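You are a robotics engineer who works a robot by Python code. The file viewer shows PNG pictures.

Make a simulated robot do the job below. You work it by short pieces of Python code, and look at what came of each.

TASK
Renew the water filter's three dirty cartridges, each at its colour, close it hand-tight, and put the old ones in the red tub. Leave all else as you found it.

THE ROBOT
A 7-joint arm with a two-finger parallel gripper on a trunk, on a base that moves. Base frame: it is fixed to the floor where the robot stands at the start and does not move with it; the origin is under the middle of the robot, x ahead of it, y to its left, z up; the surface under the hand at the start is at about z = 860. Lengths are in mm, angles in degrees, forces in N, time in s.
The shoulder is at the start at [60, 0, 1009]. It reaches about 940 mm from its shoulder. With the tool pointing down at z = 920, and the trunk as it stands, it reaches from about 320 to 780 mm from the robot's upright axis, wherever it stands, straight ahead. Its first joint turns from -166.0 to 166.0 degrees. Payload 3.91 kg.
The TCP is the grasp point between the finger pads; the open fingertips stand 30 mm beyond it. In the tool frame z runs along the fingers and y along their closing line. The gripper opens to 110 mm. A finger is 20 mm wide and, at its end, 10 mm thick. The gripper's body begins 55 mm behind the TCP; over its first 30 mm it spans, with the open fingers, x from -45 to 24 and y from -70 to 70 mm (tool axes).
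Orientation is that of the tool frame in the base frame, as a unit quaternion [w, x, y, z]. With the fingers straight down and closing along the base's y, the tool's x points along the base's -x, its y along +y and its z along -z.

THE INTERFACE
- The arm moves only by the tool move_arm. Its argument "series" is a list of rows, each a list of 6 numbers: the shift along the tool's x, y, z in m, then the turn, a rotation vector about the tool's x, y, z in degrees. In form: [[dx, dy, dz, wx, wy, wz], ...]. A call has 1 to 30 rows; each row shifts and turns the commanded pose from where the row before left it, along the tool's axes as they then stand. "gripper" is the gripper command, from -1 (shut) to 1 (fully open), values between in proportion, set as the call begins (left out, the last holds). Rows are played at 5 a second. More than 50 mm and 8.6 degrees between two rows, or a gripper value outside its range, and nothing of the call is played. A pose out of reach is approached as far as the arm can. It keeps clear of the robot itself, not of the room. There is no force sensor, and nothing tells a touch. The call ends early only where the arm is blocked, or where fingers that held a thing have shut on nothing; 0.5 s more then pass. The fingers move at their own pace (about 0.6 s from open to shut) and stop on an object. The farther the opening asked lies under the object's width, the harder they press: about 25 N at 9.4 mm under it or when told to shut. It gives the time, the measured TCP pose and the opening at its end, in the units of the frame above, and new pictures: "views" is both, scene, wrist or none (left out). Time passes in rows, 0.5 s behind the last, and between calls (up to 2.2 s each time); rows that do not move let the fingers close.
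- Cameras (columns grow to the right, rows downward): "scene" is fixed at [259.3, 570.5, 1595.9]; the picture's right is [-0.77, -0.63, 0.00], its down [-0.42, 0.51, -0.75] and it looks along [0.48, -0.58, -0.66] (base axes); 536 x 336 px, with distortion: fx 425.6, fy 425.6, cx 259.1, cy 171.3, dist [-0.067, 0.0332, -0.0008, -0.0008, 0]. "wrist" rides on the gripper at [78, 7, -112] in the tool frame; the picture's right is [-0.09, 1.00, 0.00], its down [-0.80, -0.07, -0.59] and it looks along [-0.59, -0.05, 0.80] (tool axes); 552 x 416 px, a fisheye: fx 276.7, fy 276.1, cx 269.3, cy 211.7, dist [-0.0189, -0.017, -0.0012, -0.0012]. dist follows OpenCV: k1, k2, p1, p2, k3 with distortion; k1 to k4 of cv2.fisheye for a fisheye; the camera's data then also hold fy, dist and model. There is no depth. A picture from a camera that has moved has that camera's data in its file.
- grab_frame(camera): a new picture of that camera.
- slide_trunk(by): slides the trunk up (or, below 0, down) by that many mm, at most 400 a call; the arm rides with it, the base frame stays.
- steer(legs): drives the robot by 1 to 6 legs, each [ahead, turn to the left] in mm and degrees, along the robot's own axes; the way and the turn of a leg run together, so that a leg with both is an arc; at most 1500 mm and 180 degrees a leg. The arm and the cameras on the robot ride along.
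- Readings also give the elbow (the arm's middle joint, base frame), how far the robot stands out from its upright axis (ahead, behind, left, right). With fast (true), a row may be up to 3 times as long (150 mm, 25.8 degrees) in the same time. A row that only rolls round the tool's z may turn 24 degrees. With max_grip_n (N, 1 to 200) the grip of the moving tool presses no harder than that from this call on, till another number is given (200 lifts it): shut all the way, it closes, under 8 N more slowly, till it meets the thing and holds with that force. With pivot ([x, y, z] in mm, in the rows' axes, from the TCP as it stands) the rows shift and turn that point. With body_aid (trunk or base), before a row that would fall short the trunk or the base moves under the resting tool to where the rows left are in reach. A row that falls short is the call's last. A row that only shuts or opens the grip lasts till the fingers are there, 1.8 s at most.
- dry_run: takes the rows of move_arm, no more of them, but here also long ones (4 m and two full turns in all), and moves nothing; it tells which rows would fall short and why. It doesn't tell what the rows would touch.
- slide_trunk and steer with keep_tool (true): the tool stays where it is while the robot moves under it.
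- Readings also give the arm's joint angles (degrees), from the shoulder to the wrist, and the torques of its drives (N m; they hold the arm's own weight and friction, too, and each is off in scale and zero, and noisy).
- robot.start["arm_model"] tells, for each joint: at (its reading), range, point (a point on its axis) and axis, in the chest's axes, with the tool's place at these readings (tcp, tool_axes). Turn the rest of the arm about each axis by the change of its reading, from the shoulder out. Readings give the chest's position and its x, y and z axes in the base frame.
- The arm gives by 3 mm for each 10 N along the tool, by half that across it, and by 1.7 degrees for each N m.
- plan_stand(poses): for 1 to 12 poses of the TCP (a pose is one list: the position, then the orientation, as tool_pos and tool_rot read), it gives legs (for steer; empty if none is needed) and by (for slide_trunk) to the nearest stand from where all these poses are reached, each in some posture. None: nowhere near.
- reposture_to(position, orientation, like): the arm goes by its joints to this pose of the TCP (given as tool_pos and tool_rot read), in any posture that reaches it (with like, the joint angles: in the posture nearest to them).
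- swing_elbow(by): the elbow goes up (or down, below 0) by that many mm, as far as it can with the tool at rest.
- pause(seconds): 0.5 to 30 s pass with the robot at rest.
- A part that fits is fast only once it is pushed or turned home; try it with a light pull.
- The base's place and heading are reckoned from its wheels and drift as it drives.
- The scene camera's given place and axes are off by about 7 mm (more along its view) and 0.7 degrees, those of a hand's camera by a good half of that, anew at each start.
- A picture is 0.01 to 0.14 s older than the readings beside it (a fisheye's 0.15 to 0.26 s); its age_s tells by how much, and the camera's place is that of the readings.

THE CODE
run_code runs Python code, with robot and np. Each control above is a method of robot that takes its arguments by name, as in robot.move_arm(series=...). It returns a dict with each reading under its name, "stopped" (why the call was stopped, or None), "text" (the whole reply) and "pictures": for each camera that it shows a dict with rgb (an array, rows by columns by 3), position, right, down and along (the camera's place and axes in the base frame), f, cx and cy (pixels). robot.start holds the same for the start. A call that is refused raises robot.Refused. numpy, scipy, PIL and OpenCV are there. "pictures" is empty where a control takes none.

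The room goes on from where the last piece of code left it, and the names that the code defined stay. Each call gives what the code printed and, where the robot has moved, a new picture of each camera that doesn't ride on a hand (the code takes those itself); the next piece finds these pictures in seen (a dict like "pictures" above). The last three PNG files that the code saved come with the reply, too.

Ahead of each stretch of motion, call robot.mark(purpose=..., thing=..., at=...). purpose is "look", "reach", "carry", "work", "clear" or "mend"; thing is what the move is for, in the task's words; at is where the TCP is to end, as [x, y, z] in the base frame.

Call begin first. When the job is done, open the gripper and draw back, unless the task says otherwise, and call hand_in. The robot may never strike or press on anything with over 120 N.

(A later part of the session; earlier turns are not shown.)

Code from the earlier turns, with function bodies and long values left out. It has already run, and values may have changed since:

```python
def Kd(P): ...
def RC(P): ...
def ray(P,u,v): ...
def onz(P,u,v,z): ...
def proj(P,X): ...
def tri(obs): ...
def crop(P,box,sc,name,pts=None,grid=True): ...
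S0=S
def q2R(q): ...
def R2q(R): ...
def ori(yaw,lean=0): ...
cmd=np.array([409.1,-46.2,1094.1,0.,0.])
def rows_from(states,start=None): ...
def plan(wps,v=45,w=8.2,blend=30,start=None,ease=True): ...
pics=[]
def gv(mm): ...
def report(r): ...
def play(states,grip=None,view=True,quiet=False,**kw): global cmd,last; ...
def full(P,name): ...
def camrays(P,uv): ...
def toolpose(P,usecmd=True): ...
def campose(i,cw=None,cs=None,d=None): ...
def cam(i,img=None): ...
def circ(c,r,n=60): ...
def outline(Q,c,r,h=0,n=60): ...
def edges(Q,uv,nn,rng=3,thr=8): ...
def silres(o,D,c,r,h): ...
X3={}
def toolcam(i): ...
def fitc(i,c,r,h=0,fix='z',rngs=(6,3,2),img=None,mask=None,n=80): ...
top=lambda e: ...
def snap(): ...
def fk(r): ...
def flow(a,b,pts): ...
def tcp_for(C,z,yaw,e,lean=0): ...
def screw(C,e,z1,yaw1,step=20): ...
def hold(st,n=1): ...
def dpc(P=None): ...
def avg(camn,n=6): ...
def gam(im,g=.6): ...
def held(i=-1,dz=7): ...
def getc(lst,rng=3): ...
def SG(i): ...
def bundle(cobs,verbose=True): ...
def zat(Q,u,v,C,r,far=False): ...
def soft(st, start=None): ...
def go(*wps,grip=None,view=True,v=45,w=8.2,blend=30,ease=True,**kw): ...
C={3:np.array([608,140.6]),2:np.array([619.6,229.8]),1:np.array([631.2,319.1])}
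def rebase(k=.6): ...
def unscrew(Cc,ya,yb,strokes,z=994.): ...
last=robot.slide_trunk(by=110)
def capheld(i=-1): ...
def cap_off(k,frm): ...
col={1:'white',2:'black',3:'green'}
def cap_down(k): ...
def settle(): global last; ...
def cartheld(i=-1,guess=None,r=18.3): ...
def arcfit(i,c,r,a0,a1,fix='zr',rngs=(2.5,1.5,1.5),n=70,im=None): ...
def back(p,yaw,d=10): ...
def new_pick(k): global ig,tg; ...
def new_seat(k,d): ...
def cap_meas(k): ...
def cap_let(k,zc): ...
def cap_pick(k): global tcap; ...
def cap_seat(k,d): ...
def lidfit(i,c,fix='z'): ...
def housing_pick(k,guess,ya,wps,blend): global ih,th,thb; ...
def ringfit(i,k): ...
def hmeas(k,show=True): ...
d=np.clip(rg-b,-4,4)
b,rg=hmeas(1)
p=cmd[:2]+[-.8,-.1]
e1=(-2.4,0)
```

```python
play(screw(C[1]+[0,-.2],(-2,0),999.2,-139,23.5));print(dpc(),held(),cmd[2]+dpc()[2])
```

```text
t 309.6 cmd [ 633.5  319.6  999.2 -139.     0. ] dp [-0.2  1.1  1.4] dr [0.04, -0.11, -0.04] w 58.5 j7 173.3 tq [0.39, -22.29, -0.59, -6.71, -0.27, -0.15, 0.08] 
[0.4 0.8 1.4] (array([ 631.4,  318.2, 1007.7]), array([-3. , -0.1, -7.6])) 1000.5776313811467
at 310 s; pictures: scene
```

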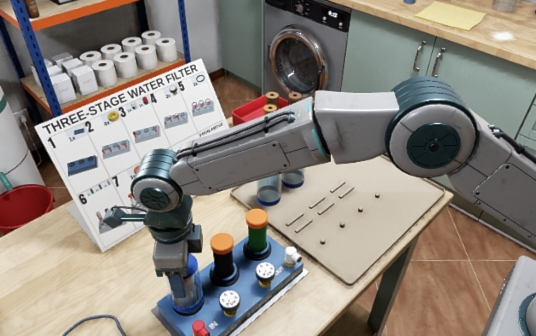

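```python
def regrip(k,z,yaw):
    play([cmd.copy()],grip=69,quiet=True);rebase(.8)
    play(screw(C[k],(0,0),z,yaw,23.5),quiet=True);d=rebase(.6)
    play([cmd.copy()],grip=0,quiet=True);c,t=held();P=pics[-1]['pose'][0];print('regrip',d,'lid',c,t,'j7',last['joint angles'][6]);return t
def turn(k,dyaw,step=23.5,dz=0,ex=0):
    play(screw(C[k],(ex,0),cmd[2]-dyaw/120+dz,cmd[3]-dyaw,step));t=held()[1];print('   lid z',round(cmd[2]+dpc()[2]-t[2],1),t,'tq7',last['joint torques'][6])
    return last['joint torques'][6]
t=regrip(1,1000,225);turn(1,360,ex=t[0]+.6)
t=regrip(1,997,225);turn(1,290,ex=t[0]+.6)
```

```text
regrip [-0.1  1.3 -0.3] lid [ 631.3  318.9 1008.9] [-1.  -0.1 -9.4] j7 -167.1
t 319.7 cmd [ 632.3  318.8  996.8 -135.     0. ] dp [ 0.6  0.7 -0.2] dr [-0.03, 0.36, -0.08] w 58.6 j7 168.4 tq [-0.92, -24.96, 0.27, -6.62, 0.15, 0.3, 0.06] 
   lid z 1005.8 [-0.8 -0.1 -9.5] tq7 0.06
regrip [-2.1 -0.4  1.4] lid [ 631.1  318.7 1005.8] [ 0.9 -0.  -7.6] j7 -166.4
t 329.3 cmd [632.6 317.1 995.4 -65.    0. ] dp [ 0.4  0.5 -0.5] dr [0.0, 0.0, 0.32] w 58.8 j7 104.8 tq [-0.42, -24.4, 1.64, -7.69, -0.01, -0.09, 0.03] 
   lid z 1001.9 [ 0.8 -0.3 -7.2] tq7 0.03
at 329 s; pictures: scene
```

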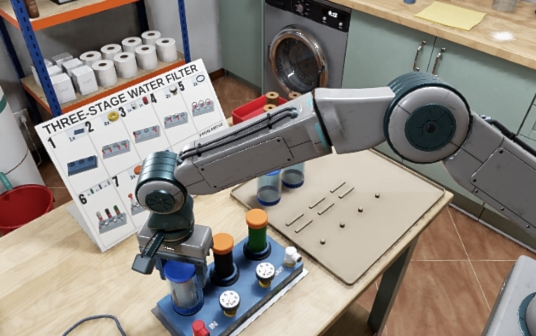

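```python
for a in (35,20,15):
    q7=turn(1,a,10,ex=1)
    if abs(q7)>.3:break
full(pics[-1],'b.png')
```

```text
t 330.7 cmd [ 631.8  317.5  995.1 -100.     0. ] dp [ 0.5 -0.8  0.6] dr [-0.09, -0.07, 0.34] w 58.8 j7 136.8 tq [-0.86, -24.79, 1.56, -9.97, 0.09, -0.51, -0.04] 
   lid z 1003.2 [ 1.  -0.1 -7.9] tq7 -0.04
t 332.0 cmd [ 631.5  317.6  995.  -120.     0. ] dp [ 0.3 -0.7  0.5] dr [-0.26, -0.02, 0.41] w 58.8 j7 154.3 tq [0.12, -25.47, -0.08, -9.18, -0.39, -0.89, 0.11] 
   lid z 1001.7 [ 0.8 -0.1 -7.4] tq7 0.11
t 333.1 cmd [ 631.3  317.8  994.8 -135.     0. ] dp [-1.1  2.3  0.4] dr [-0.19, 0.17, 0.13] w 58.8 j7 167.9 tq [0.14, -25.32, -0.59, -9.48, -0.29, -0.84, 0.15] 
   lid z 1002.8 [ 0.9 -0.1 -7.6] tq7 0.15
at 333 s; pictures: scene, b.png
```

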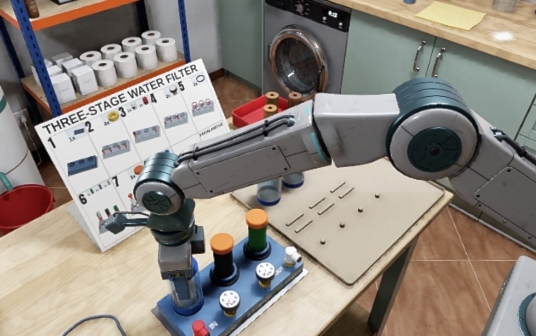

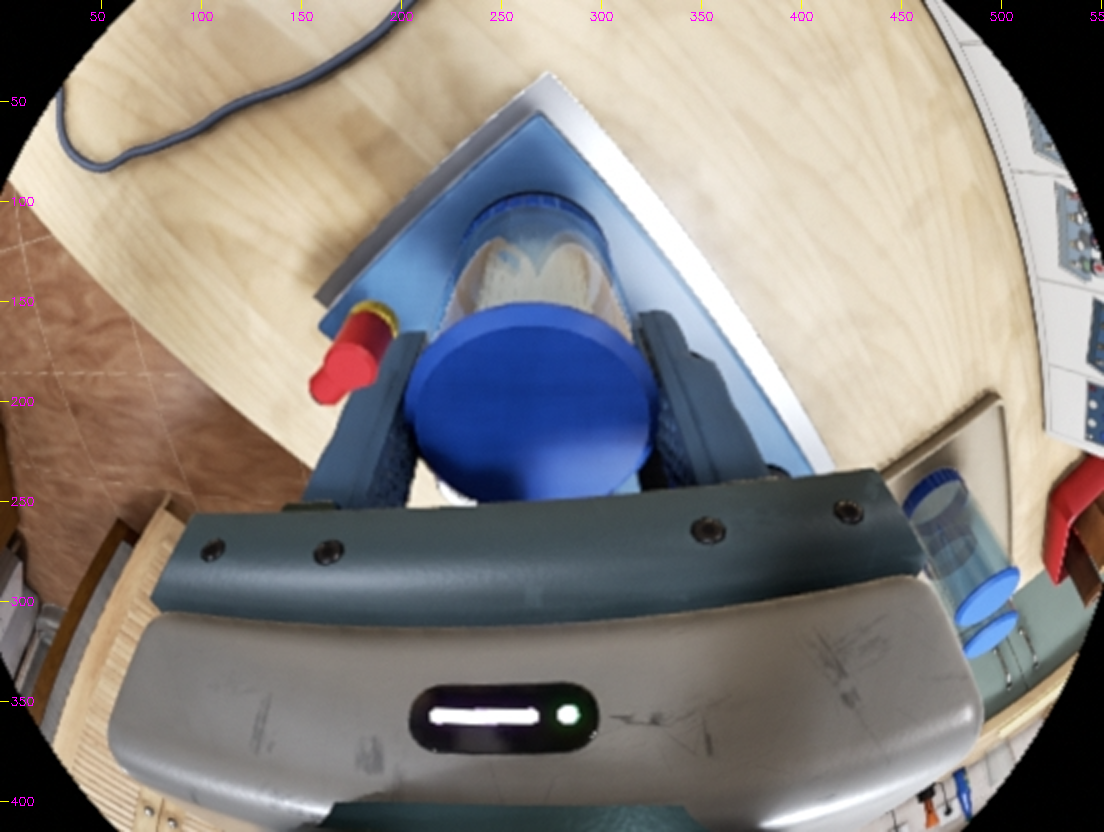

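```python
t=regrip(1,994,60);ex=t[0]+.6
for n in range(10):
    q7=turn(1,12,12,ex=ex)
    if abs(q7)>.35:break
full(pics[-1],'b.png')
```

```text
regrip [ 0.1 -0.5  0.2] lid [ 632.9  319.5 1002.4] [-1.8 -0.2 -8.2] j7 -10.2
t 338.6 cmd [631.2 317.6 994.   48.    0. ] dp [-0.4  0.7 -0.5] dr [0.0, 0.0, 2.05] w 58.2 j7 0.0 tq [0.13, -24.02, 4.1, -5.59, 0.7, 0.37, 0.99] 
   lid z 1001.8 [-2.4 -0.2 -7.9] tq7 0.99
at 339 s; pictures: scene, b.png
```

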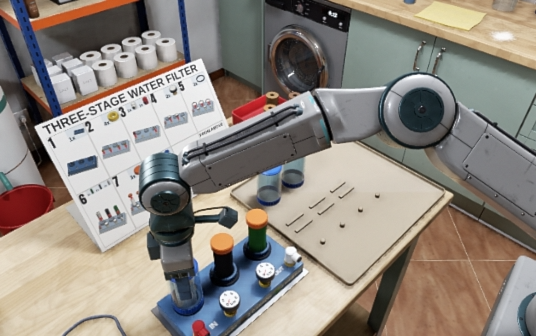

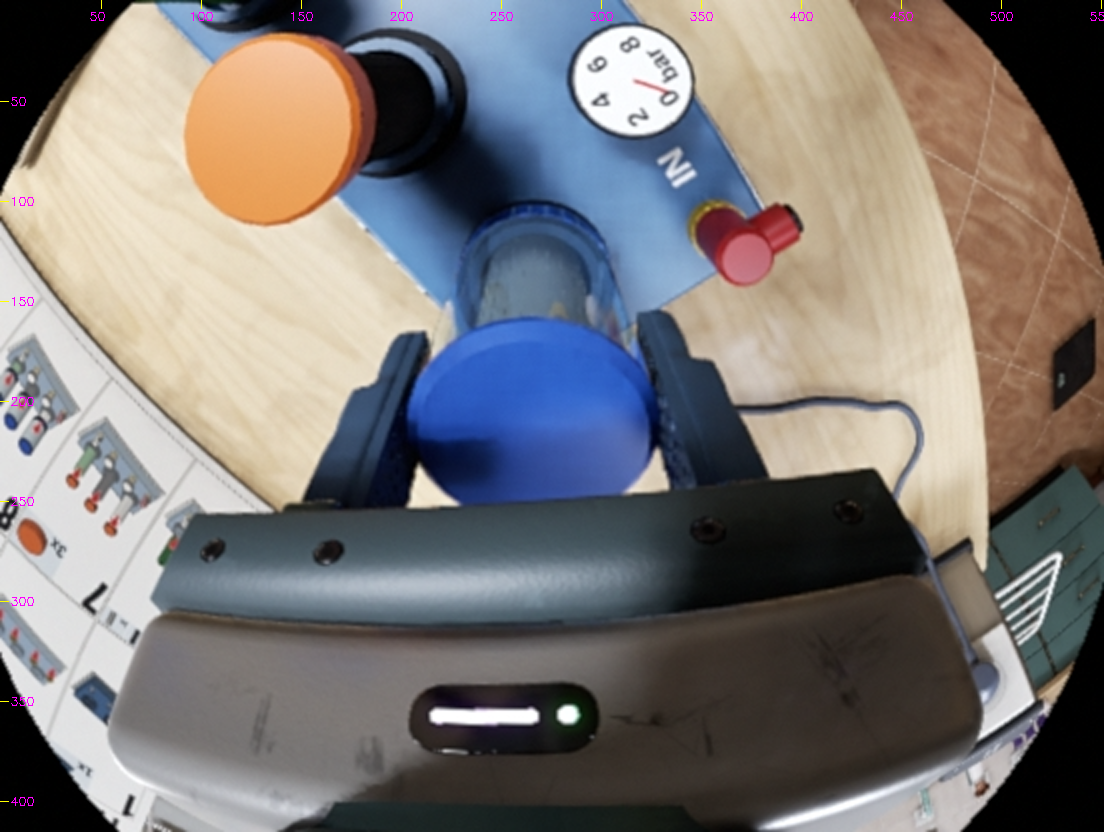

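```python
i0=len(pics)-1
turn(1,6,6,ex=ex)
a=np.vstack([gam(pics[i]['rgb'],.7)[92:125,225:310] for i in (i0-1,i0,i0+1)]);crop(a,(0,0,85,99),10,'b.png',grid=False)
```

```text
t 339.5 cmd [631.1 317.7 994.   42.    0. ] dp [-0.7  0.5 -0.6] dr [0.0, 0.0, 2.05] w 58.6 j7 5.4 tq [-0.45, -23.71, 3.79, -6.89, 0.57, 0.08, 1.02] 
   lid z 1001.7 [-2.9 -0.3 -8. ] tq7 1.02
at 339 s; pictures: scene, b.png
```

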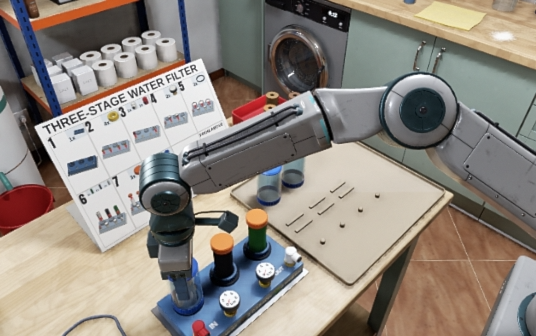

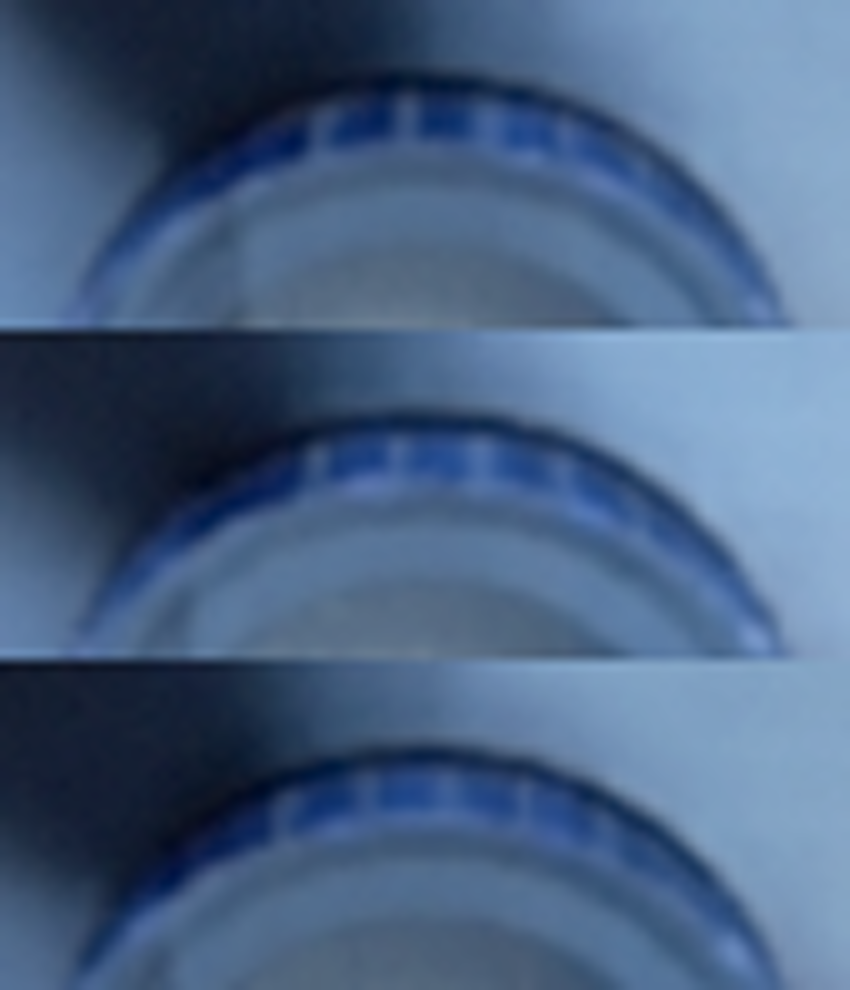

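```python
robot.mark(purpose='clear',thing='filter housing of the white stage',at=[*C[1],1060])
play([cmd.copy()],grip=74);print(rebase(.8),held())
housing_pick(2,np.array([702.,-17.5]),58,[[*cmd[:2],1082,44,0],[702,-17.5,1068,57,0]],[25,25])
def housing_bring(k,ya,yb):
    robot.mark(purpose='carry',thing='filter housing, onto the %s stage'%col[k],at=[*C[k],1003])
    p=tcp_for(C[k],0,yb,(thb[0]+.6,0))[:2]
    go([*cmd[:2],1135,ya+36,0],[*p,1150,yb-10,0],[*p,1108,yb,0],w=8.4,blend=[40,20]);print(rebase(.8),last['joint angles'])
    b,rg=hmeas(k);d=(rg+C[k])/2-b;print(d);assert np.linalg.norm(d)<5
    p=cmd[:2]+d
    go([*p,1100,yb,0],[*p,1022,yb,0],v=22,blend=3,view=False);settle();print(rebase(.9))
    b,rg=hmeas(k);print('delta',rg-b)
    crop(gam(avg('scene')['rgb'],.8),(160,180,290,325),7,'a.png');return rg-b
d=housing_bring(2,58,222)
```

```text
t 340.1 cmd [631.1 317.7 994.   42.    0. ] dp [-0.4  0.3  0. ] dr [0.04, -0.11, 0.31] w 74.5 j7 6.9 tq [-1.18, -24.6, 3.99, -6.63, 0.1, 0.12, 0.07] 
[0.1 0.1 0.5] (array([ 633.3,  319.8, 1002.6]), array([-3. ,  0.1, -8.3]))
t 343.5 cmd [ 702.   -17.5 1012.    58.     0. ] dp [ 0.6  0.4 -0.2] dr [-0.21, 0.14, -0.0] w 74.5 j7 -37.6 tq [-0.83, -23.23, 4.48, -6.2, -0.02, -0.02, 0.05] 
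lid at [701.8 -19.7 966. ] 29.47 0.21
t 345.1 cmd [701.8 -19.7 957.5  58.    0. ] dp [-2.  -0.3  0.6] dr [-0.31, 0.09, 0.15] w 74.5 j7 -36.5 tq [-0.5, -24.12, 4.65, -5.83, -0.04, -0.05, 0.11] 
t 346.2 cmd [701.8 -19.7 957.5  58.    0. ] dp [-1.   0.4  0.3] dr [0.0, 0.0, 0.15] w 58.3 j7 -36.5 tq [-0.24, -23.62, 4.94, -6.0, 0.09, 0.06, 0.01] 
[701.7 -19.3 965.6] [-0.6 -0.3 -7.9]
collar (array([702.1, -18.7, 864. ]), 30.5, 0.27, 29) [-1.3 -0.2 93.7]
t 351.3 cmd [ 620.4  230.6 1108.   222.     0. ] dp [-0.  -0.7  0.1] dr [-0.04, 0.11, 0.09] w 58.3 j7 -167.6 tq [-0.86, -21.96, 6.9, -4.83, 0.0, -0.01, 0.13] 
[ 0.  -0.5  0.1] [12.5, 59.3, 75.8, 71.5, -56.4, 88.0, -167.6]
collar pred [ 619.2  229.5 1014.3] fit (array([ 619.9,  230.4, 1014.3]), 30.5, 0.16, 27) oring (array([619.5, 230.7, 897. ]), 30.0, 0.1, 40) lid (array([ 620.2,  230.4, 1116.7]), array([-0.1, -0.3, -8.7])) pose [ 620.4  230.2 1108. ]
[0.5 0.9]
t 353.0 cmd [ 620.9  231.1 1022.   222.     0. ] dp [ 0.6  0.7 -0.9] dr [-0.04, 0.11, 0.09] w 58.3 j7 -164.3 tq [-0.93, -22.21, 7.75, -4.39, 0.02, 0.02, 0.01] 
[ 0.5  0.4 -0.6]
collar pred [620.  230.6 927.9] fit (array([620.9, 231.5, 927.9]), 30.5, 0.35, 29) oring (array([620.4, 230.8, 897. ]), 30.0, 0.1, 37) lid (array([ 621. ,  231.4, 1030.3]), array([-0.1, -0.2, -8.6])) pose [ 621.2  231.3 1021.6]
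delta [0.4 0.2]
at 354 s; pictures: scene, b.png, a.png
```

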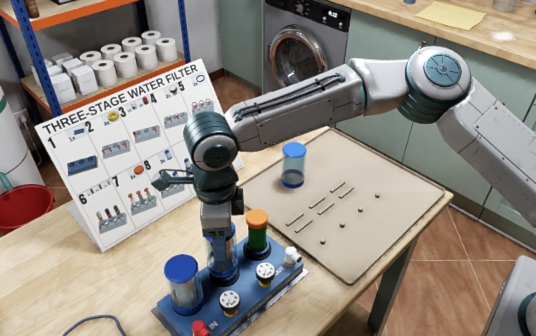

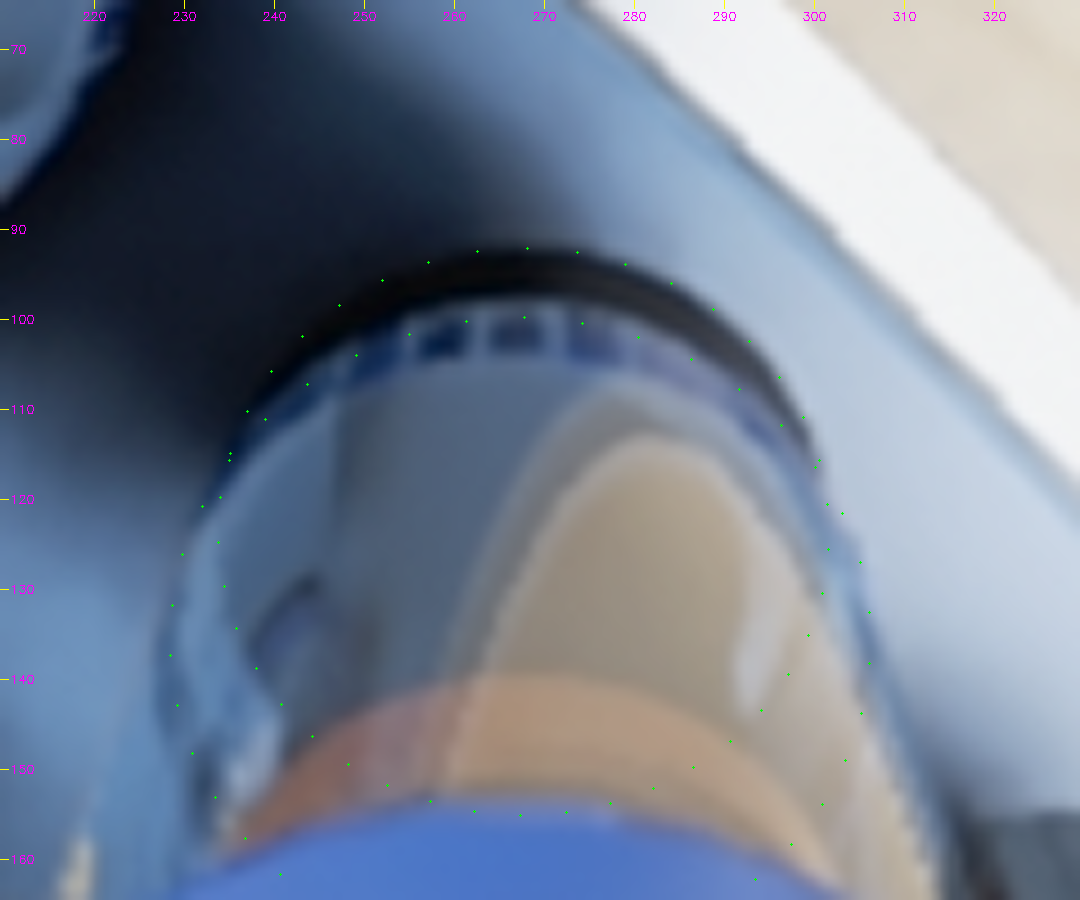

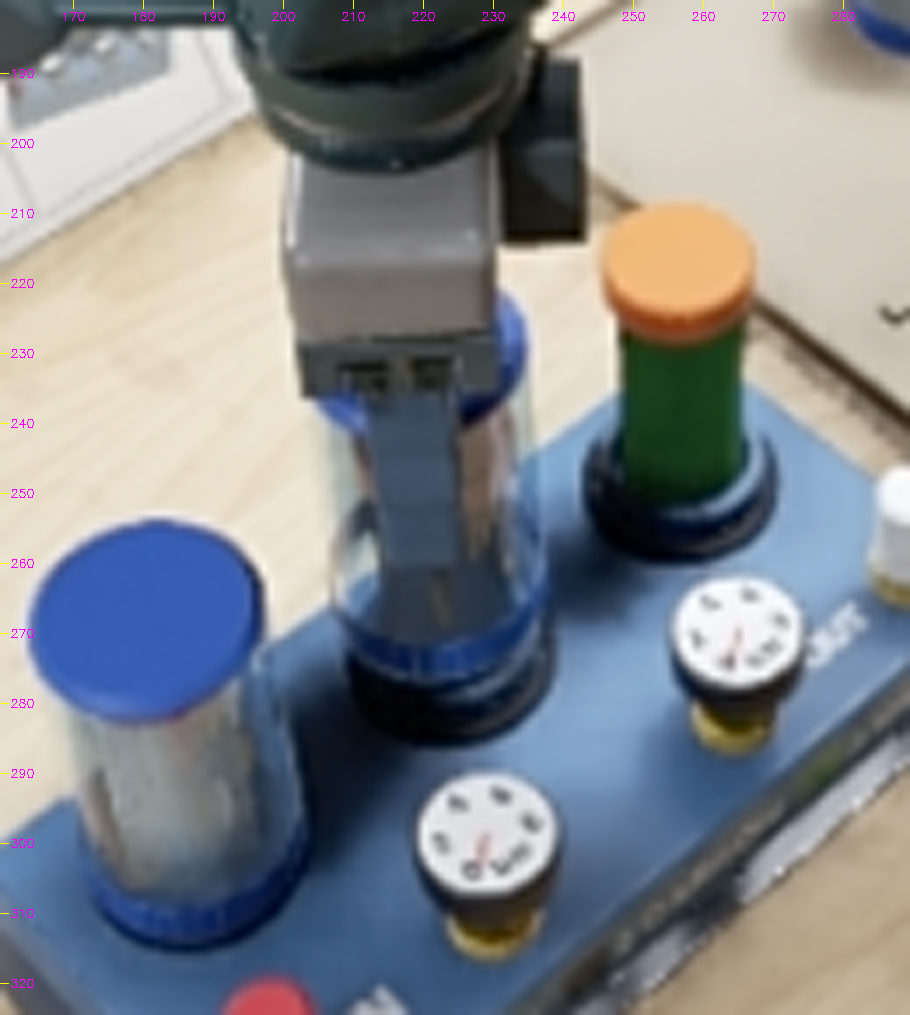

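```python
p=cmd[:2]+[-.2,-.3]
play([[*p,z,222,0] for z in (1017,1011,1006,1003,1001)]);print(dpc(),'lid z',cmd[2]+dpc()[2]-held()[1][2])
robot.mark(purpose='work',thing='screw the filter housing onto the black stage',at=[*C[2],994])
turn(2,365,ex=-.2);print(dpc())
```

```text
t 354.7 cmd [ 621.2  231.1 1001.   222.     0. ] dp [-1.4 -2.8  1.8] dr [-0.15, 0.07, -0.06] w 58.5 j7 -163.8 tq [-2.55, -21.01, 7.4, -4.52, -0.1, -0.91, 0.14] 
[-0.1 -2.3  2.2] lid z 1011.9475866543086
t 358.7 cmd [ 620.1  230.2  998.  -143.     0. ] dp [0.1 0.1 1.9] dr [-0.07, 0.22, 0.09] w 58.6 j7 165.2 tq [-1.53, -20.55, -0.03, -6.79, 0.24, -0.1, 0.08] 
   lid z 1008.7 [-0.2 -0.1 -8.5] tq7 0.08
[ 0.7 -0.4  2.3]
at 359 s; pictures: scene
```

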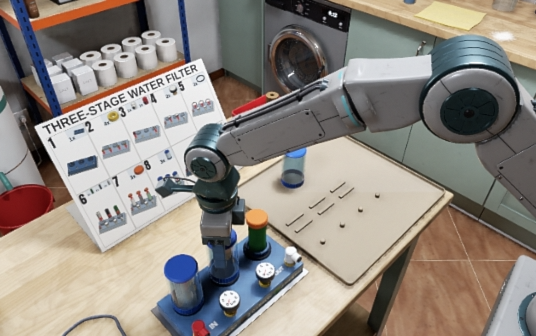

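```python
t=regrip(2,1000,222);turn(2,369,ex=t[0]+.6)
t=regrip(2,997,222);ex=t[0]+.6;q7=turn(2,345,ex=ex)
for a in (12,12):
    if abs(q7)>.8:break
    q7=turn(2,a,12,ex=ex)
full(pics[-1],'b.png')
```

```text
regrip [-0.8 -0.4 -0.1] lid [ 619.7  229.5 1008.2] [-0.6 -0.1 -7.9] j7 -163.8
t 368.2 cmd [ 619.9  230.1  996.9 -147.     0. ] dp [ 0.  -0.2  0.6] dr [-0.08, -0.14, 0.13] w 58.8 j7 166.7 tq [-1.26, -22.47, -0.61, -7.94, 0.28, 0.03, 0.03] 
   lid z 1004.7 [-0.7 -0.2 -7.6] tq7 0.03
regrip [ 0.9  0.  -0.6] lid [ 619.7  229.6 1004.9] [-1.1 -0.2 -8.4] j7 -164.3
t 377.5 cmd [ 620.2  230.5  993.7 -123.     0. ] dp [-0.3 -0.3  1.2] dr [0.06, -0.36, -0.03] w 58.1 j7 145.6 tq [-0.93, -22.29, -0.35, -6.59, 0.16, 0.34, 0.03] 
   lid z 1002.5 [-1.1 -0.1 -8.4] tq7 0.03
t 378.4 cmd [ 620.3  230.5  993.6 -135.     0. ] dp [-0.4 -0.2  1.3] dr [0.0, 0.0, 1.52] w 58.2 j7 154.6 tq [-1.3, -21.6, -0.13, -7.07, 0.99, 0.37, 0.9] 
   lid z 1002.4 [-1.1 -0.  -8.4] tq7 0.9
at 378 s; pictures: scene, b.png
```

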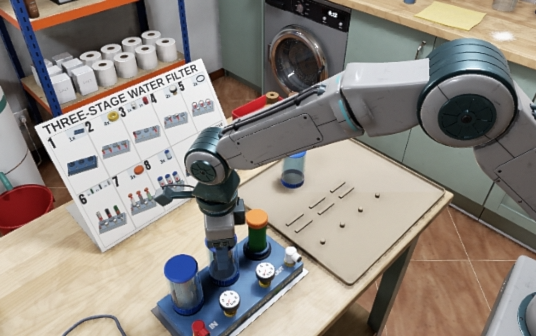

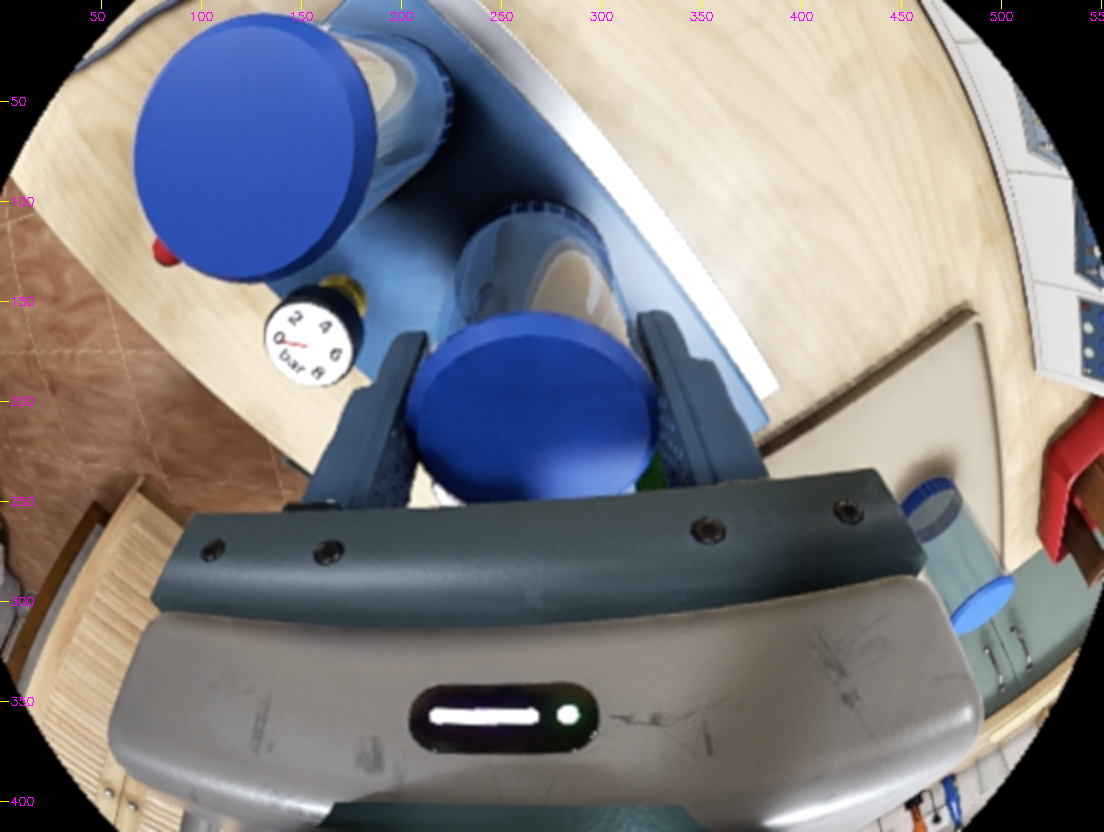

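```python
q7=turn(2,6,6,ex=ex);assert q7>.8
robot.mark(purpose='clear',thing='filter housing of the black stage',at=[*C[2],1060])
play([cmd.copy()],grip=72);print(rebase(.8),held())
housing_pick(3,np.array([690.3,-109.]),-125,[[*cmd[:2],1082,-139,0],[690.3,-109,1068,-126,0]],[25,25])
d=housing_bring(3,-125,215)
```

```text
t 379.2 cmd [ 620.3  230.4  993.6 -141.     0. ] dp [-0.4 -0.2  1.2] dr [0.04, -0.11, 1.71] w 58.2 j7 159.4 tq [-0.55, -21.78, -1.1, -7.26, 0.8, 0.32, 0.99] 
   lid z 1002.3 [-1.2  0.1 -8.2] tq7 0.99
t 379.7 cmd [ 620.3  230.4  993.6 -141.     0. ] dp [-0.4 -0.3  0.9] dr [0.0, 0.0, 0.37] w 72.2 j7 160.7 tq [-1.07, -22.79, -1.02, -7.67, 0.12, -0.07, 0.06] 
[ 0.6 -0.3 -0. ] (array([ 619.9,  229.8, 1002.3]), array([-0.9, -0.1, -8.7]))
t 382.9 cmd [ 690.3 -109.  1012.  -125.     0. ] dp [ 0.2  1.  -0.1] dr [0.11, -0.2, 0.03] w 75.3 j7 113.8 tq [-0.61, -23.11, -0.98, -7.95, 0.06, -0.05, 0.04] 
lid at [ 690.3 -108.2  966. ] 29.4 0.2
t 384.8 cmd [ 690.3 -108.2  957.5 -125.     0. ] dp [ 0.9 -1.6  1.8] dr [0.11, -0.2, 0.03] w 75.3 j7 113.5 tq [-0.2, -24.3, -0.92, -7.26, 0.02, -0.08, 0.03] 
t 385.9 cmd [ 690.3 -108.2  957.5 -125.     0. ] dp [ 0.3 -0.3  2.4] dr [-0.05, -0.15, 0.03] w 58.3 j7 113.5 tq [-0.45, -24.45, -0.64, -7.45, 0.05, -0.06, 0.05] 
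[ 690.6 -108.3  965.4] [ 0.2 -0.2 -6.7]
collar (array([ 689.4, -108.3,  864. ]), 30.5, 0.33, 18) [-0.6 -1.4 94.7]
t 395.7 cmd [ 608.   140.6 1108.   215.     0. ] dp [-1.2 -0.4 -1.8] dr [0.11, 0.03, 0.17] w 58.3 j7 -168.4 tq [-1.24, -19.13, 6.28, -5.68, -0.01, -0.1, 0.11] 
[-0.1  0.1 -2.3] [24.8, 50.3, 69.9, 82.9, -47.3, 79.3, -168.4]
collar pred [ 606.7  141.5 1012. ] fit (array([ 608.2,  141.1, 1012. ]), 30.5, 0.21, 29) oring (array([607.8, 140.8, 897. ]), 30.0, 0.1, 40) lid (array([ 608.1,  141.2, 1113.9]), array([ 0.4, -0.3, -7.3])) pose [ 607.9  140.6 1106.6]
[ 1.2 -0.8]
t 397.3 cmd [ 609.1  139.9 1022.   215.     0. ] dp [-1.4  0.8  1.9] dr [0.11, 0.03, 0.17] w 58.3 j7 -165.2 tq [-0.18, -20.87, 7.24, -5.08, 0.05, 0.0, 0.04] 
[-1.3  0.   1.3]
collar pred [607.1 140.8 928.1] fit (array([608.4, 141. , 928.1]), 30.5, 0.31, 27) oring (array([608.7, 141.7, 897. ]), 30.0, 0.11, 40) lid (array([ 608.5,  140.3, 1029.8]), array([ 0.3, -0.3, -7.1])) pose [ 608.3  139.9 1022.8]
delta [1.6 0.9]
at 398 s; pictures: scene, b.png, a.png
```

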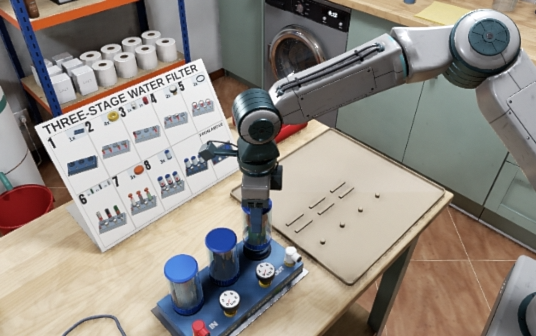

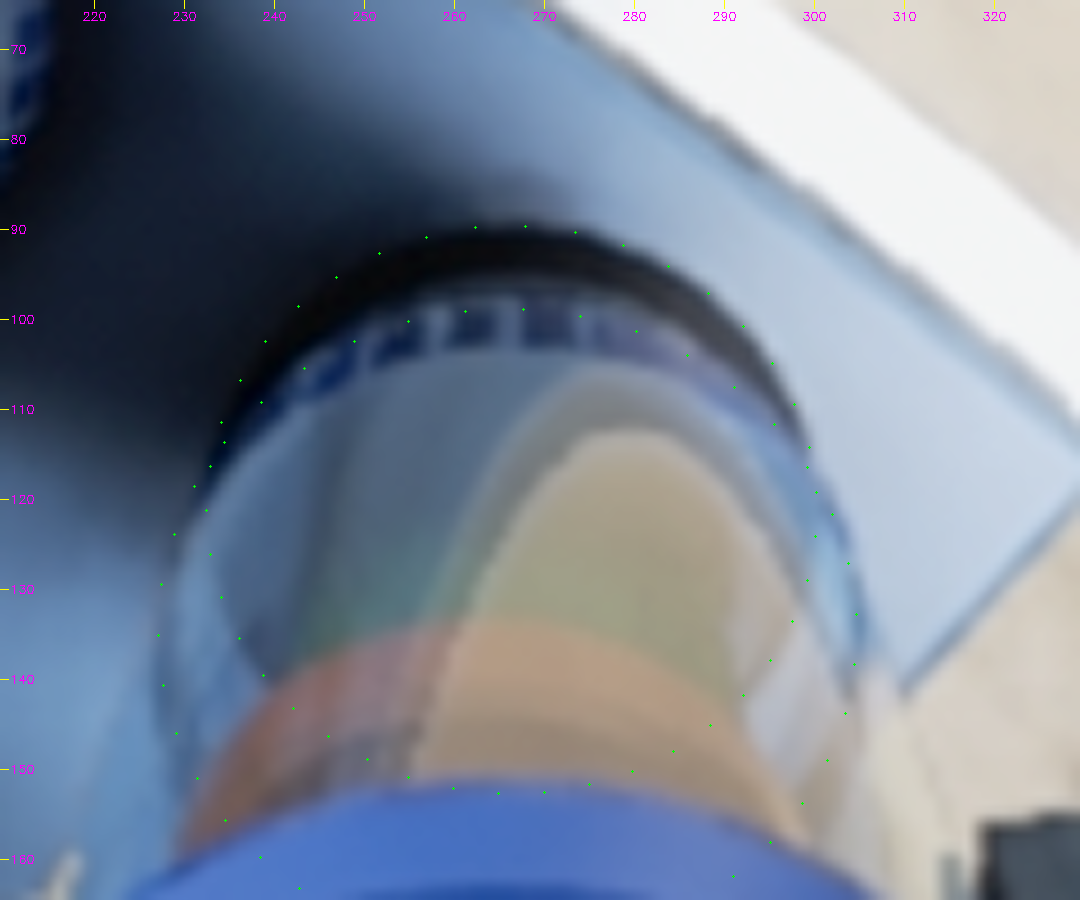

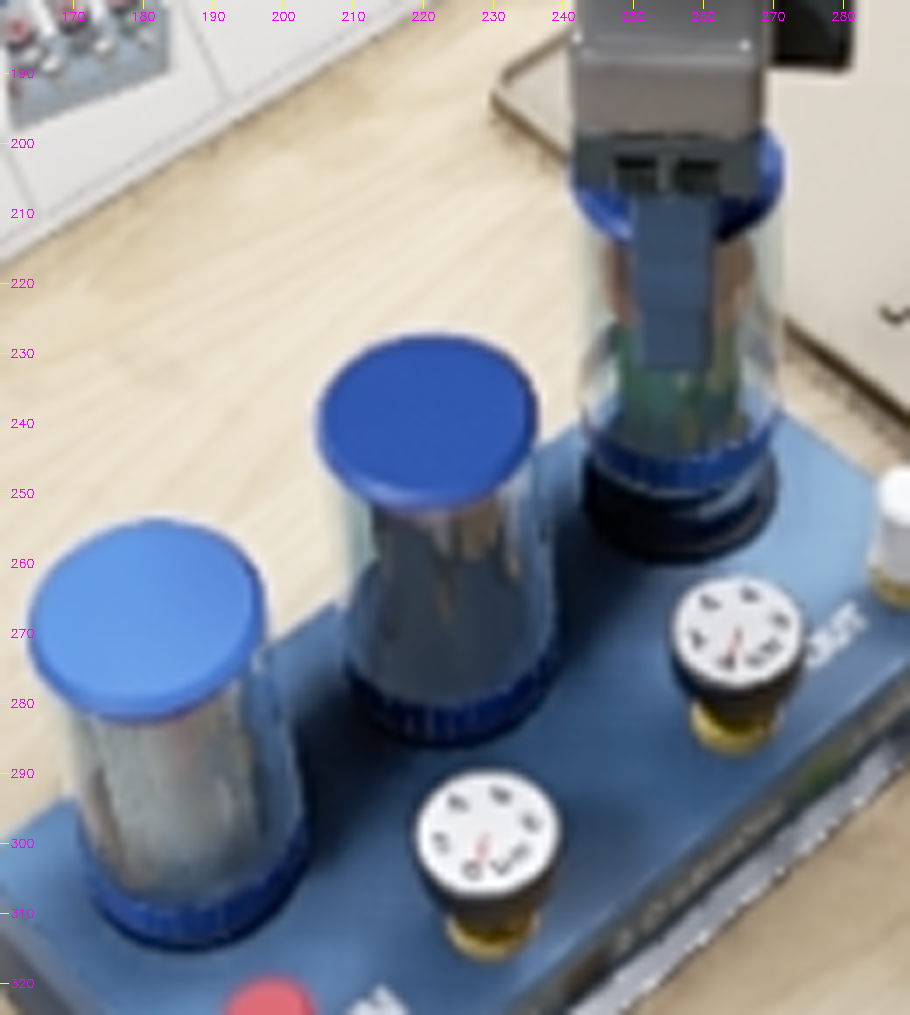

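```python
p=cmd[:2]+[.4,.7]
play([[*p,z,215,0] for z in (1018,1012,1007,1004,1002)]);print(dpc(),'lid z',cmd[2]+dpc()[2]-held()[1][2])
robot.mark(purpose='work',thing='screw the filter housing onto the green stage',at=[*C[3],994])
turn(3,366,ex=.7);print(dpc())
```

```text
t 398.9 cmd [ 608.4  140.6 1002.   215.     0. ] dp [-0.5 -0.   2.1] dr [0.03, -0.11, 0.17] w 58.7 j7 -164.5 tq [-0.52, -18.27, 5.74, -3.84, 0.09, -0.22, 0.0] 
[-0.6  0.   2.5] lid z 1011.4922616739932
t 403.0 cmd [ 607.4  140.3  999.  -151.     0. ] dp [ 0.3 -0.2  3.2] dr [0.0, 0.0, 0.18] w 58.4 j7 154.7 tq [-0.38, -18.13, -2.99, -5.07, -0.16, 0.15, 0.13] 
   lid z 1008.3 [ 0.1 -0.3 -6.7] tq7 0.13
[ 0.4 -0.4  2.7]
at 403 s; pictures: scene
```

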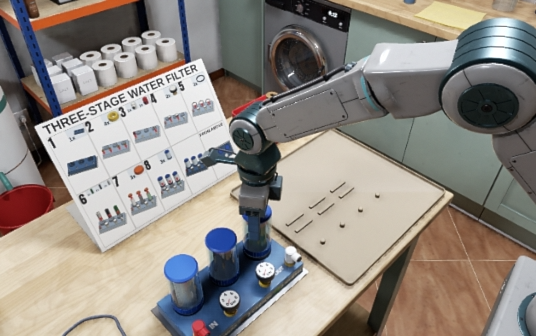

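```python
t=regrip(3,1000,215);turn(3,369,ex=t[0]+.6)
t=regrip(3,997,215);ex=t[0]+.6;q7=turn(3,345,ex=ex)
for a in (12,10):
    if abs(q7)>.8:break
    q7=turn(3,a,12,ex=ex)
if q7>.8:q7=turn(3,6,6,ex=ex)
i0=len(pics)-2
a=np.vstack([gam(pics[i]['rgb'],.7)[92:125,225:310] for i in (i0-1,i0,i0+1)]);crop(a,(0,0,85,99),8,'a.png',grid=False)
full(pics[-1],'b.png')
```

```text
regrip [ 0.1 -0.4 -0.6] lid [ 607.8  140.  1007.7] [-0.4 -0.2 -8.3] j7 -164.2
t 412.8 cmd [ 607.8  140.5  996.6 -154.     0. ] dp [0.3 0.5 0.6] dr [-0.22, -0.05, -0.12] w 58.4 j7 157.5 tq [-2.37, -20.43, -1.3, -6.72, 0.59, 0.35, 0.03] 
   lid z 1004.3 [-0.4 -0.3 -8.1] tq7 0.03
regrip [ 0.8 -0.6 -0.9] lid [ 607.9  140.  1005.1] [-0.6 -0.3 -8.8] j7 -164.1
t 422.6 cmd [ 608.   140.6  993.6 -130.     0. ] dp [ 0.2 -0.  -0.1] dr [0.05, -0.1, -0.1] w 57.9 j7 136.6 tq [-0.49, -22.22, -1.7, -8.5, 0.17, 0.28, 0.05] 
   lid z 1002.2 [-0.6 -0.2 -8.8] tq7 0.05
t 423.5 cmd [ 608.   140.6  993.5 -142.     0. ] dp [ 0.3  0.3 -0.1] dr [-0.07, -0.15, 1.99] w 58.1 j7 145.1 tq [-1.42, -20.63, -2.01, -6.76, 1.0, 0.16, 1.06] 
   lid z 1002.3 [-0.5 -0.3 -8.9] tq7 1.06
t 424.4 cmd [ 608.   140.6  993.4 -148.     0. ] dp [0.5 0.5 0.1] dr [0.0, 0.0, 1.97] w 58.5 j7 150.3 tq [-0.04, -21.67, -2.35, -7.21, 0.99, 0.41, 1.01] 
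   lid z 1001.9 [-0.9 -0.2 -8.7] tq7 1.01
at 424 s; pictures: scene, a.png, b.png
```

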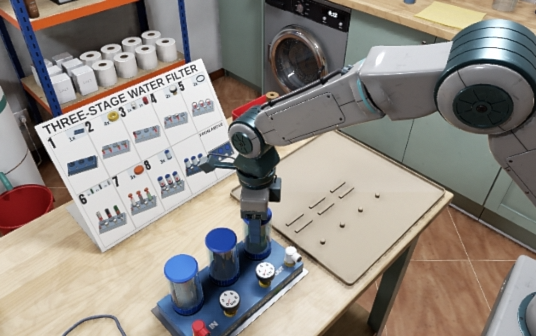

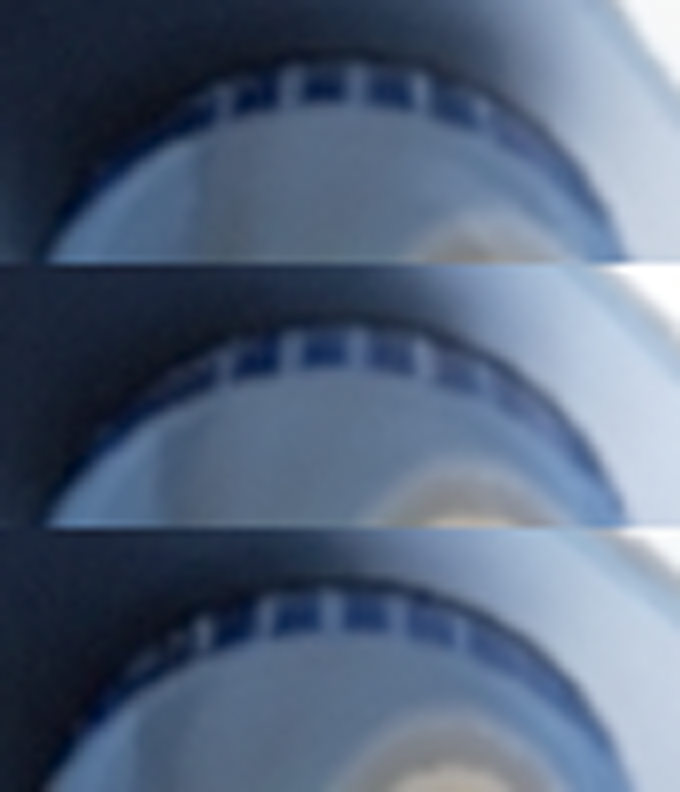

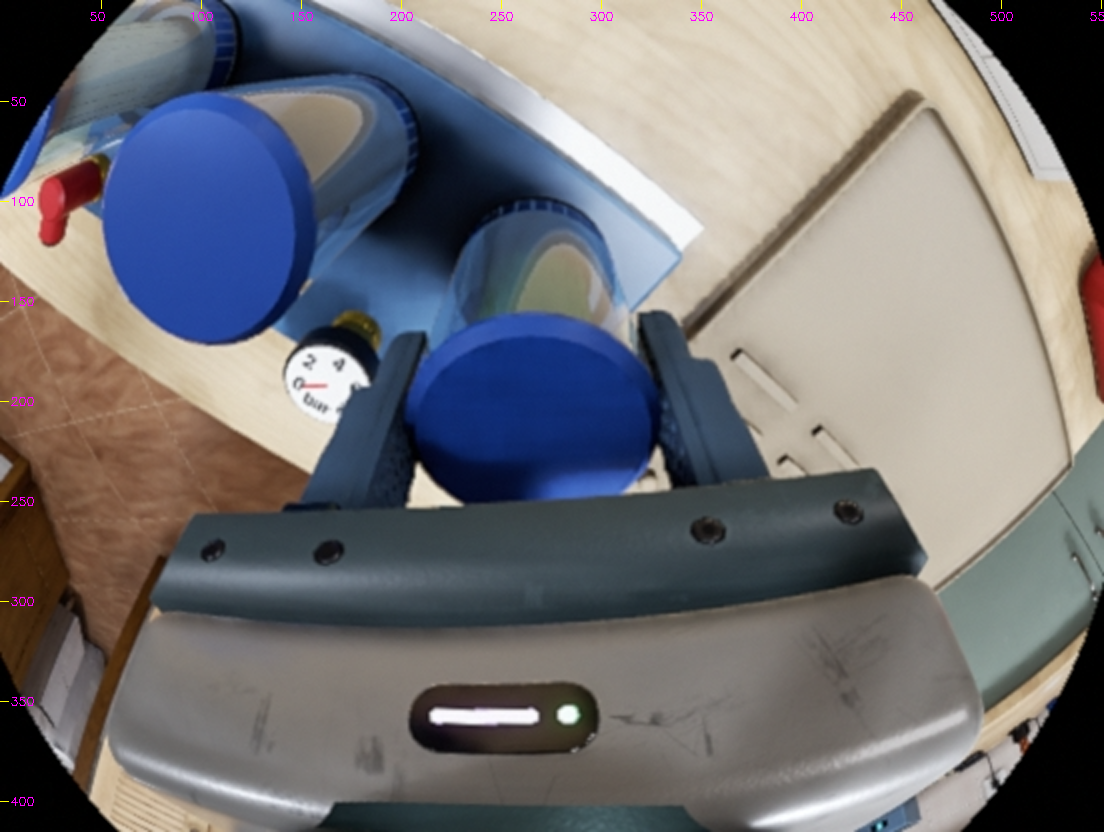

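```python
robot.mark(purpose='clear',thing='water filter',at=[440,-30,1120])
play([cmd.copy()],grip=74,view=False)
st=plan([[*cmd[:2],1090,-142,0],[440,-30,1120,-100,0]],blend=35)
k=int(np.argmax(st[:,2]>1060))+1
play(st[:k],view=False);play(soft(st[k:]),grip=110)
Sn=avg('scene')
crop(np.hstack([gam(s['rgb'],.8)[195:336,145:315] for s in (S0,Sn)]),(0,0,340,141),4.5,'a.png',grid=False)
crop(gam(Sn['rgb'],.8),(222,70,322,155),9,'c.png');full(pics[-1],'b.png')
for n in ('H1','H2','H3'):print(n,[np.round(proj(cam('s'),fitc('s',X3[n],29.3,1.7,'z',img=s,rngs=(2,2))[0])[0],2).tolist() for s in (S0,Sn)])
```

```text
t 425.0 cmd [ 608.   140.6  993.4 -148.     0. ] dp [0.5 0.4 0.2] dr [-0.17, 0.19, 0.16] w 73.6 j7 151.9 tq [-0.95, -20.68, -2.72, -7.09, 0.1, 0.04, 0.08] 
t 426.0 cmd [ 604.2  136.8 1077.8 -141.9    0. ] dp [0.1 0.6 0.5] dr [0.04, -0.11, 0.14] w 73.6 j7 148.6 tq [-0.6, -19.46, -2.13, -7.54, 0.07, 0.05, 0.11] 
t 428.0 cmd [ 440.  -30. 1120. -100.    0.] dp [ 0.8 -1.5  0.4] dr [-0.16, 0.01, 0.18] w 109.5 j7 93.4 tq [-0.43, -10.53, -0.63, -7.1, 0.05, -0.04, 0.03] 
H1 [[180.48, 267.31], [180.39, 267.15]]
H2 [[220.7, 239.11], [220.54, 238.97]]
H3 [[256.51, 213.74], [256.31, 213.59]]
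at 428 s; pictures: scene, a.png, c.png, b.png
```

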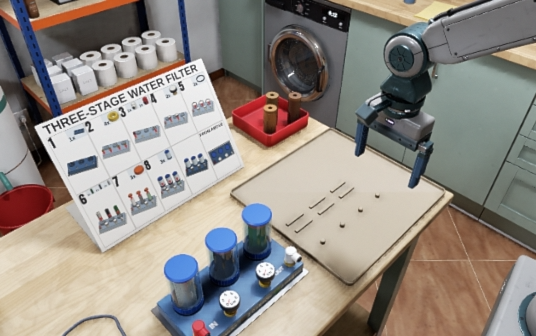

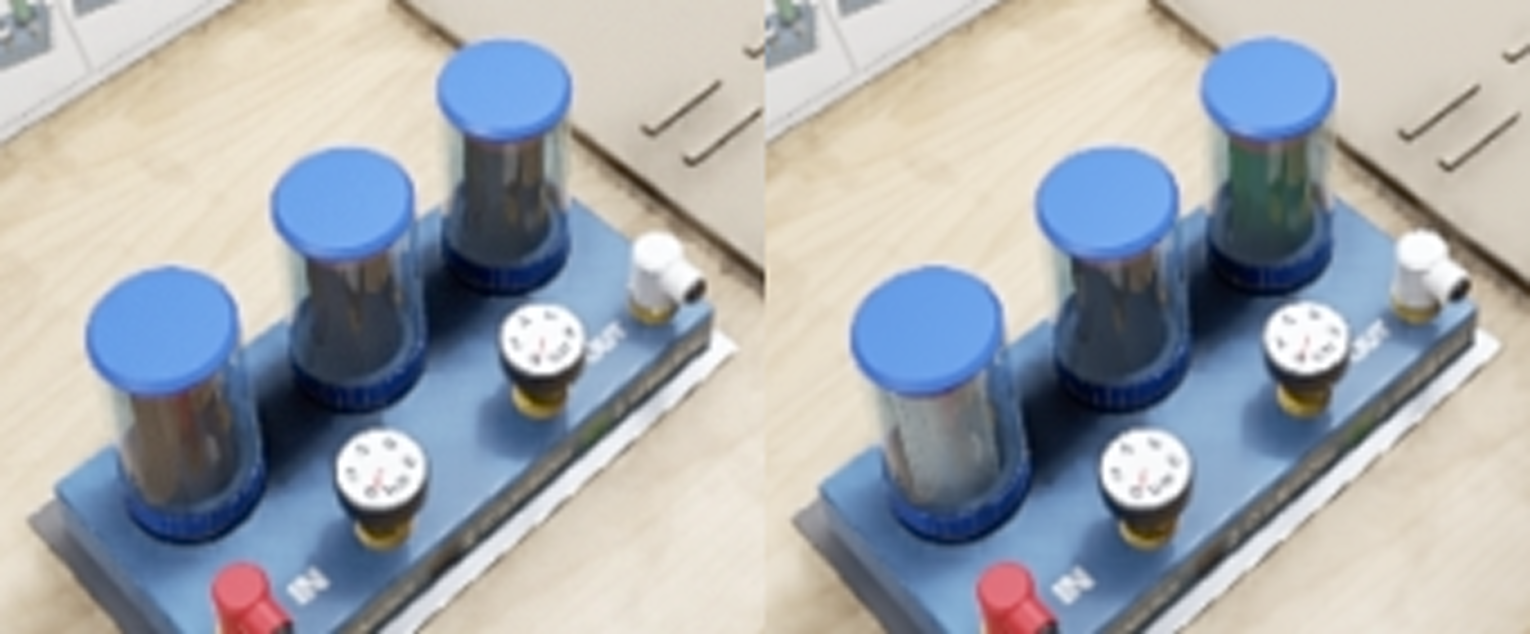

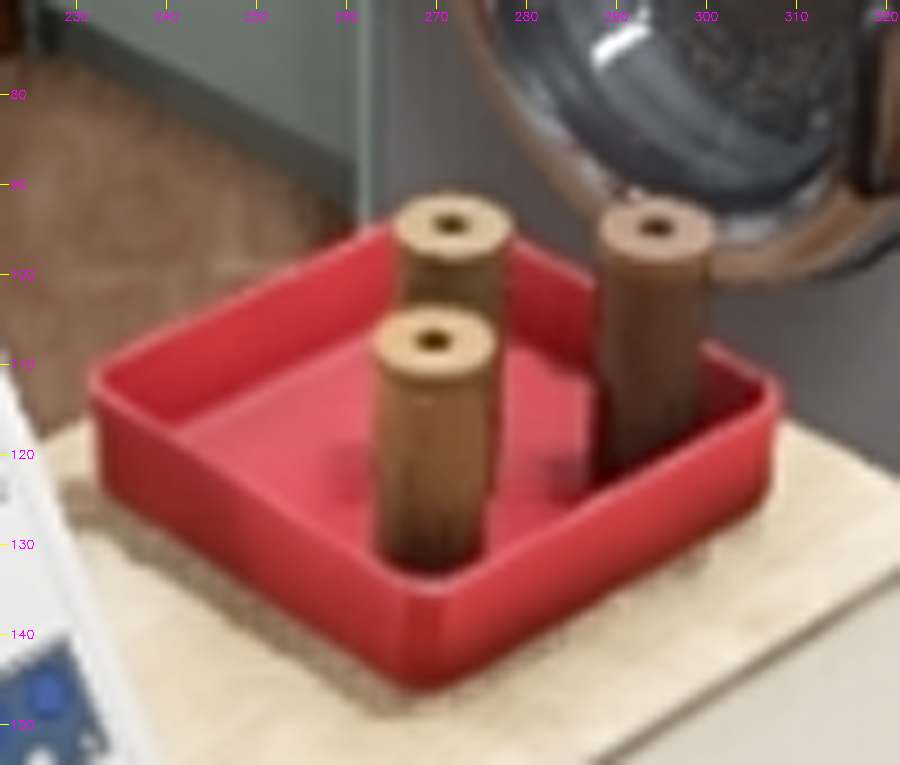

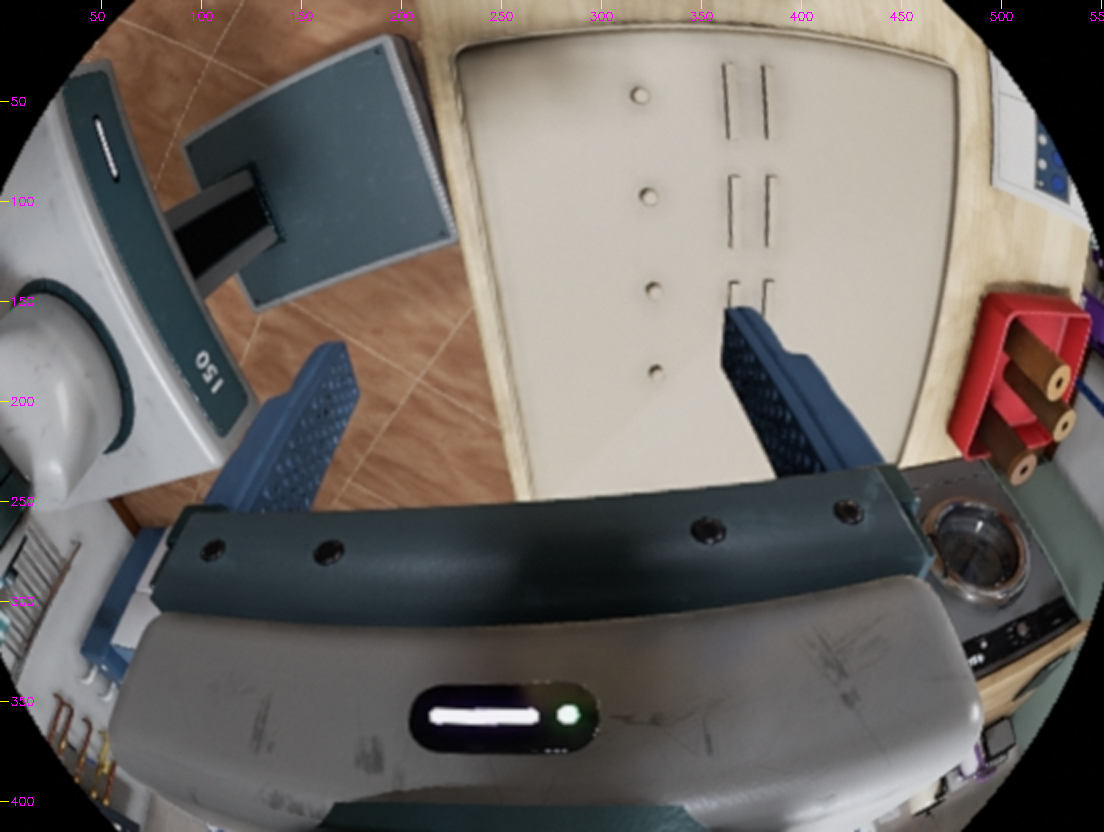

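Request:
hand_in()

```text
Handed in.
```

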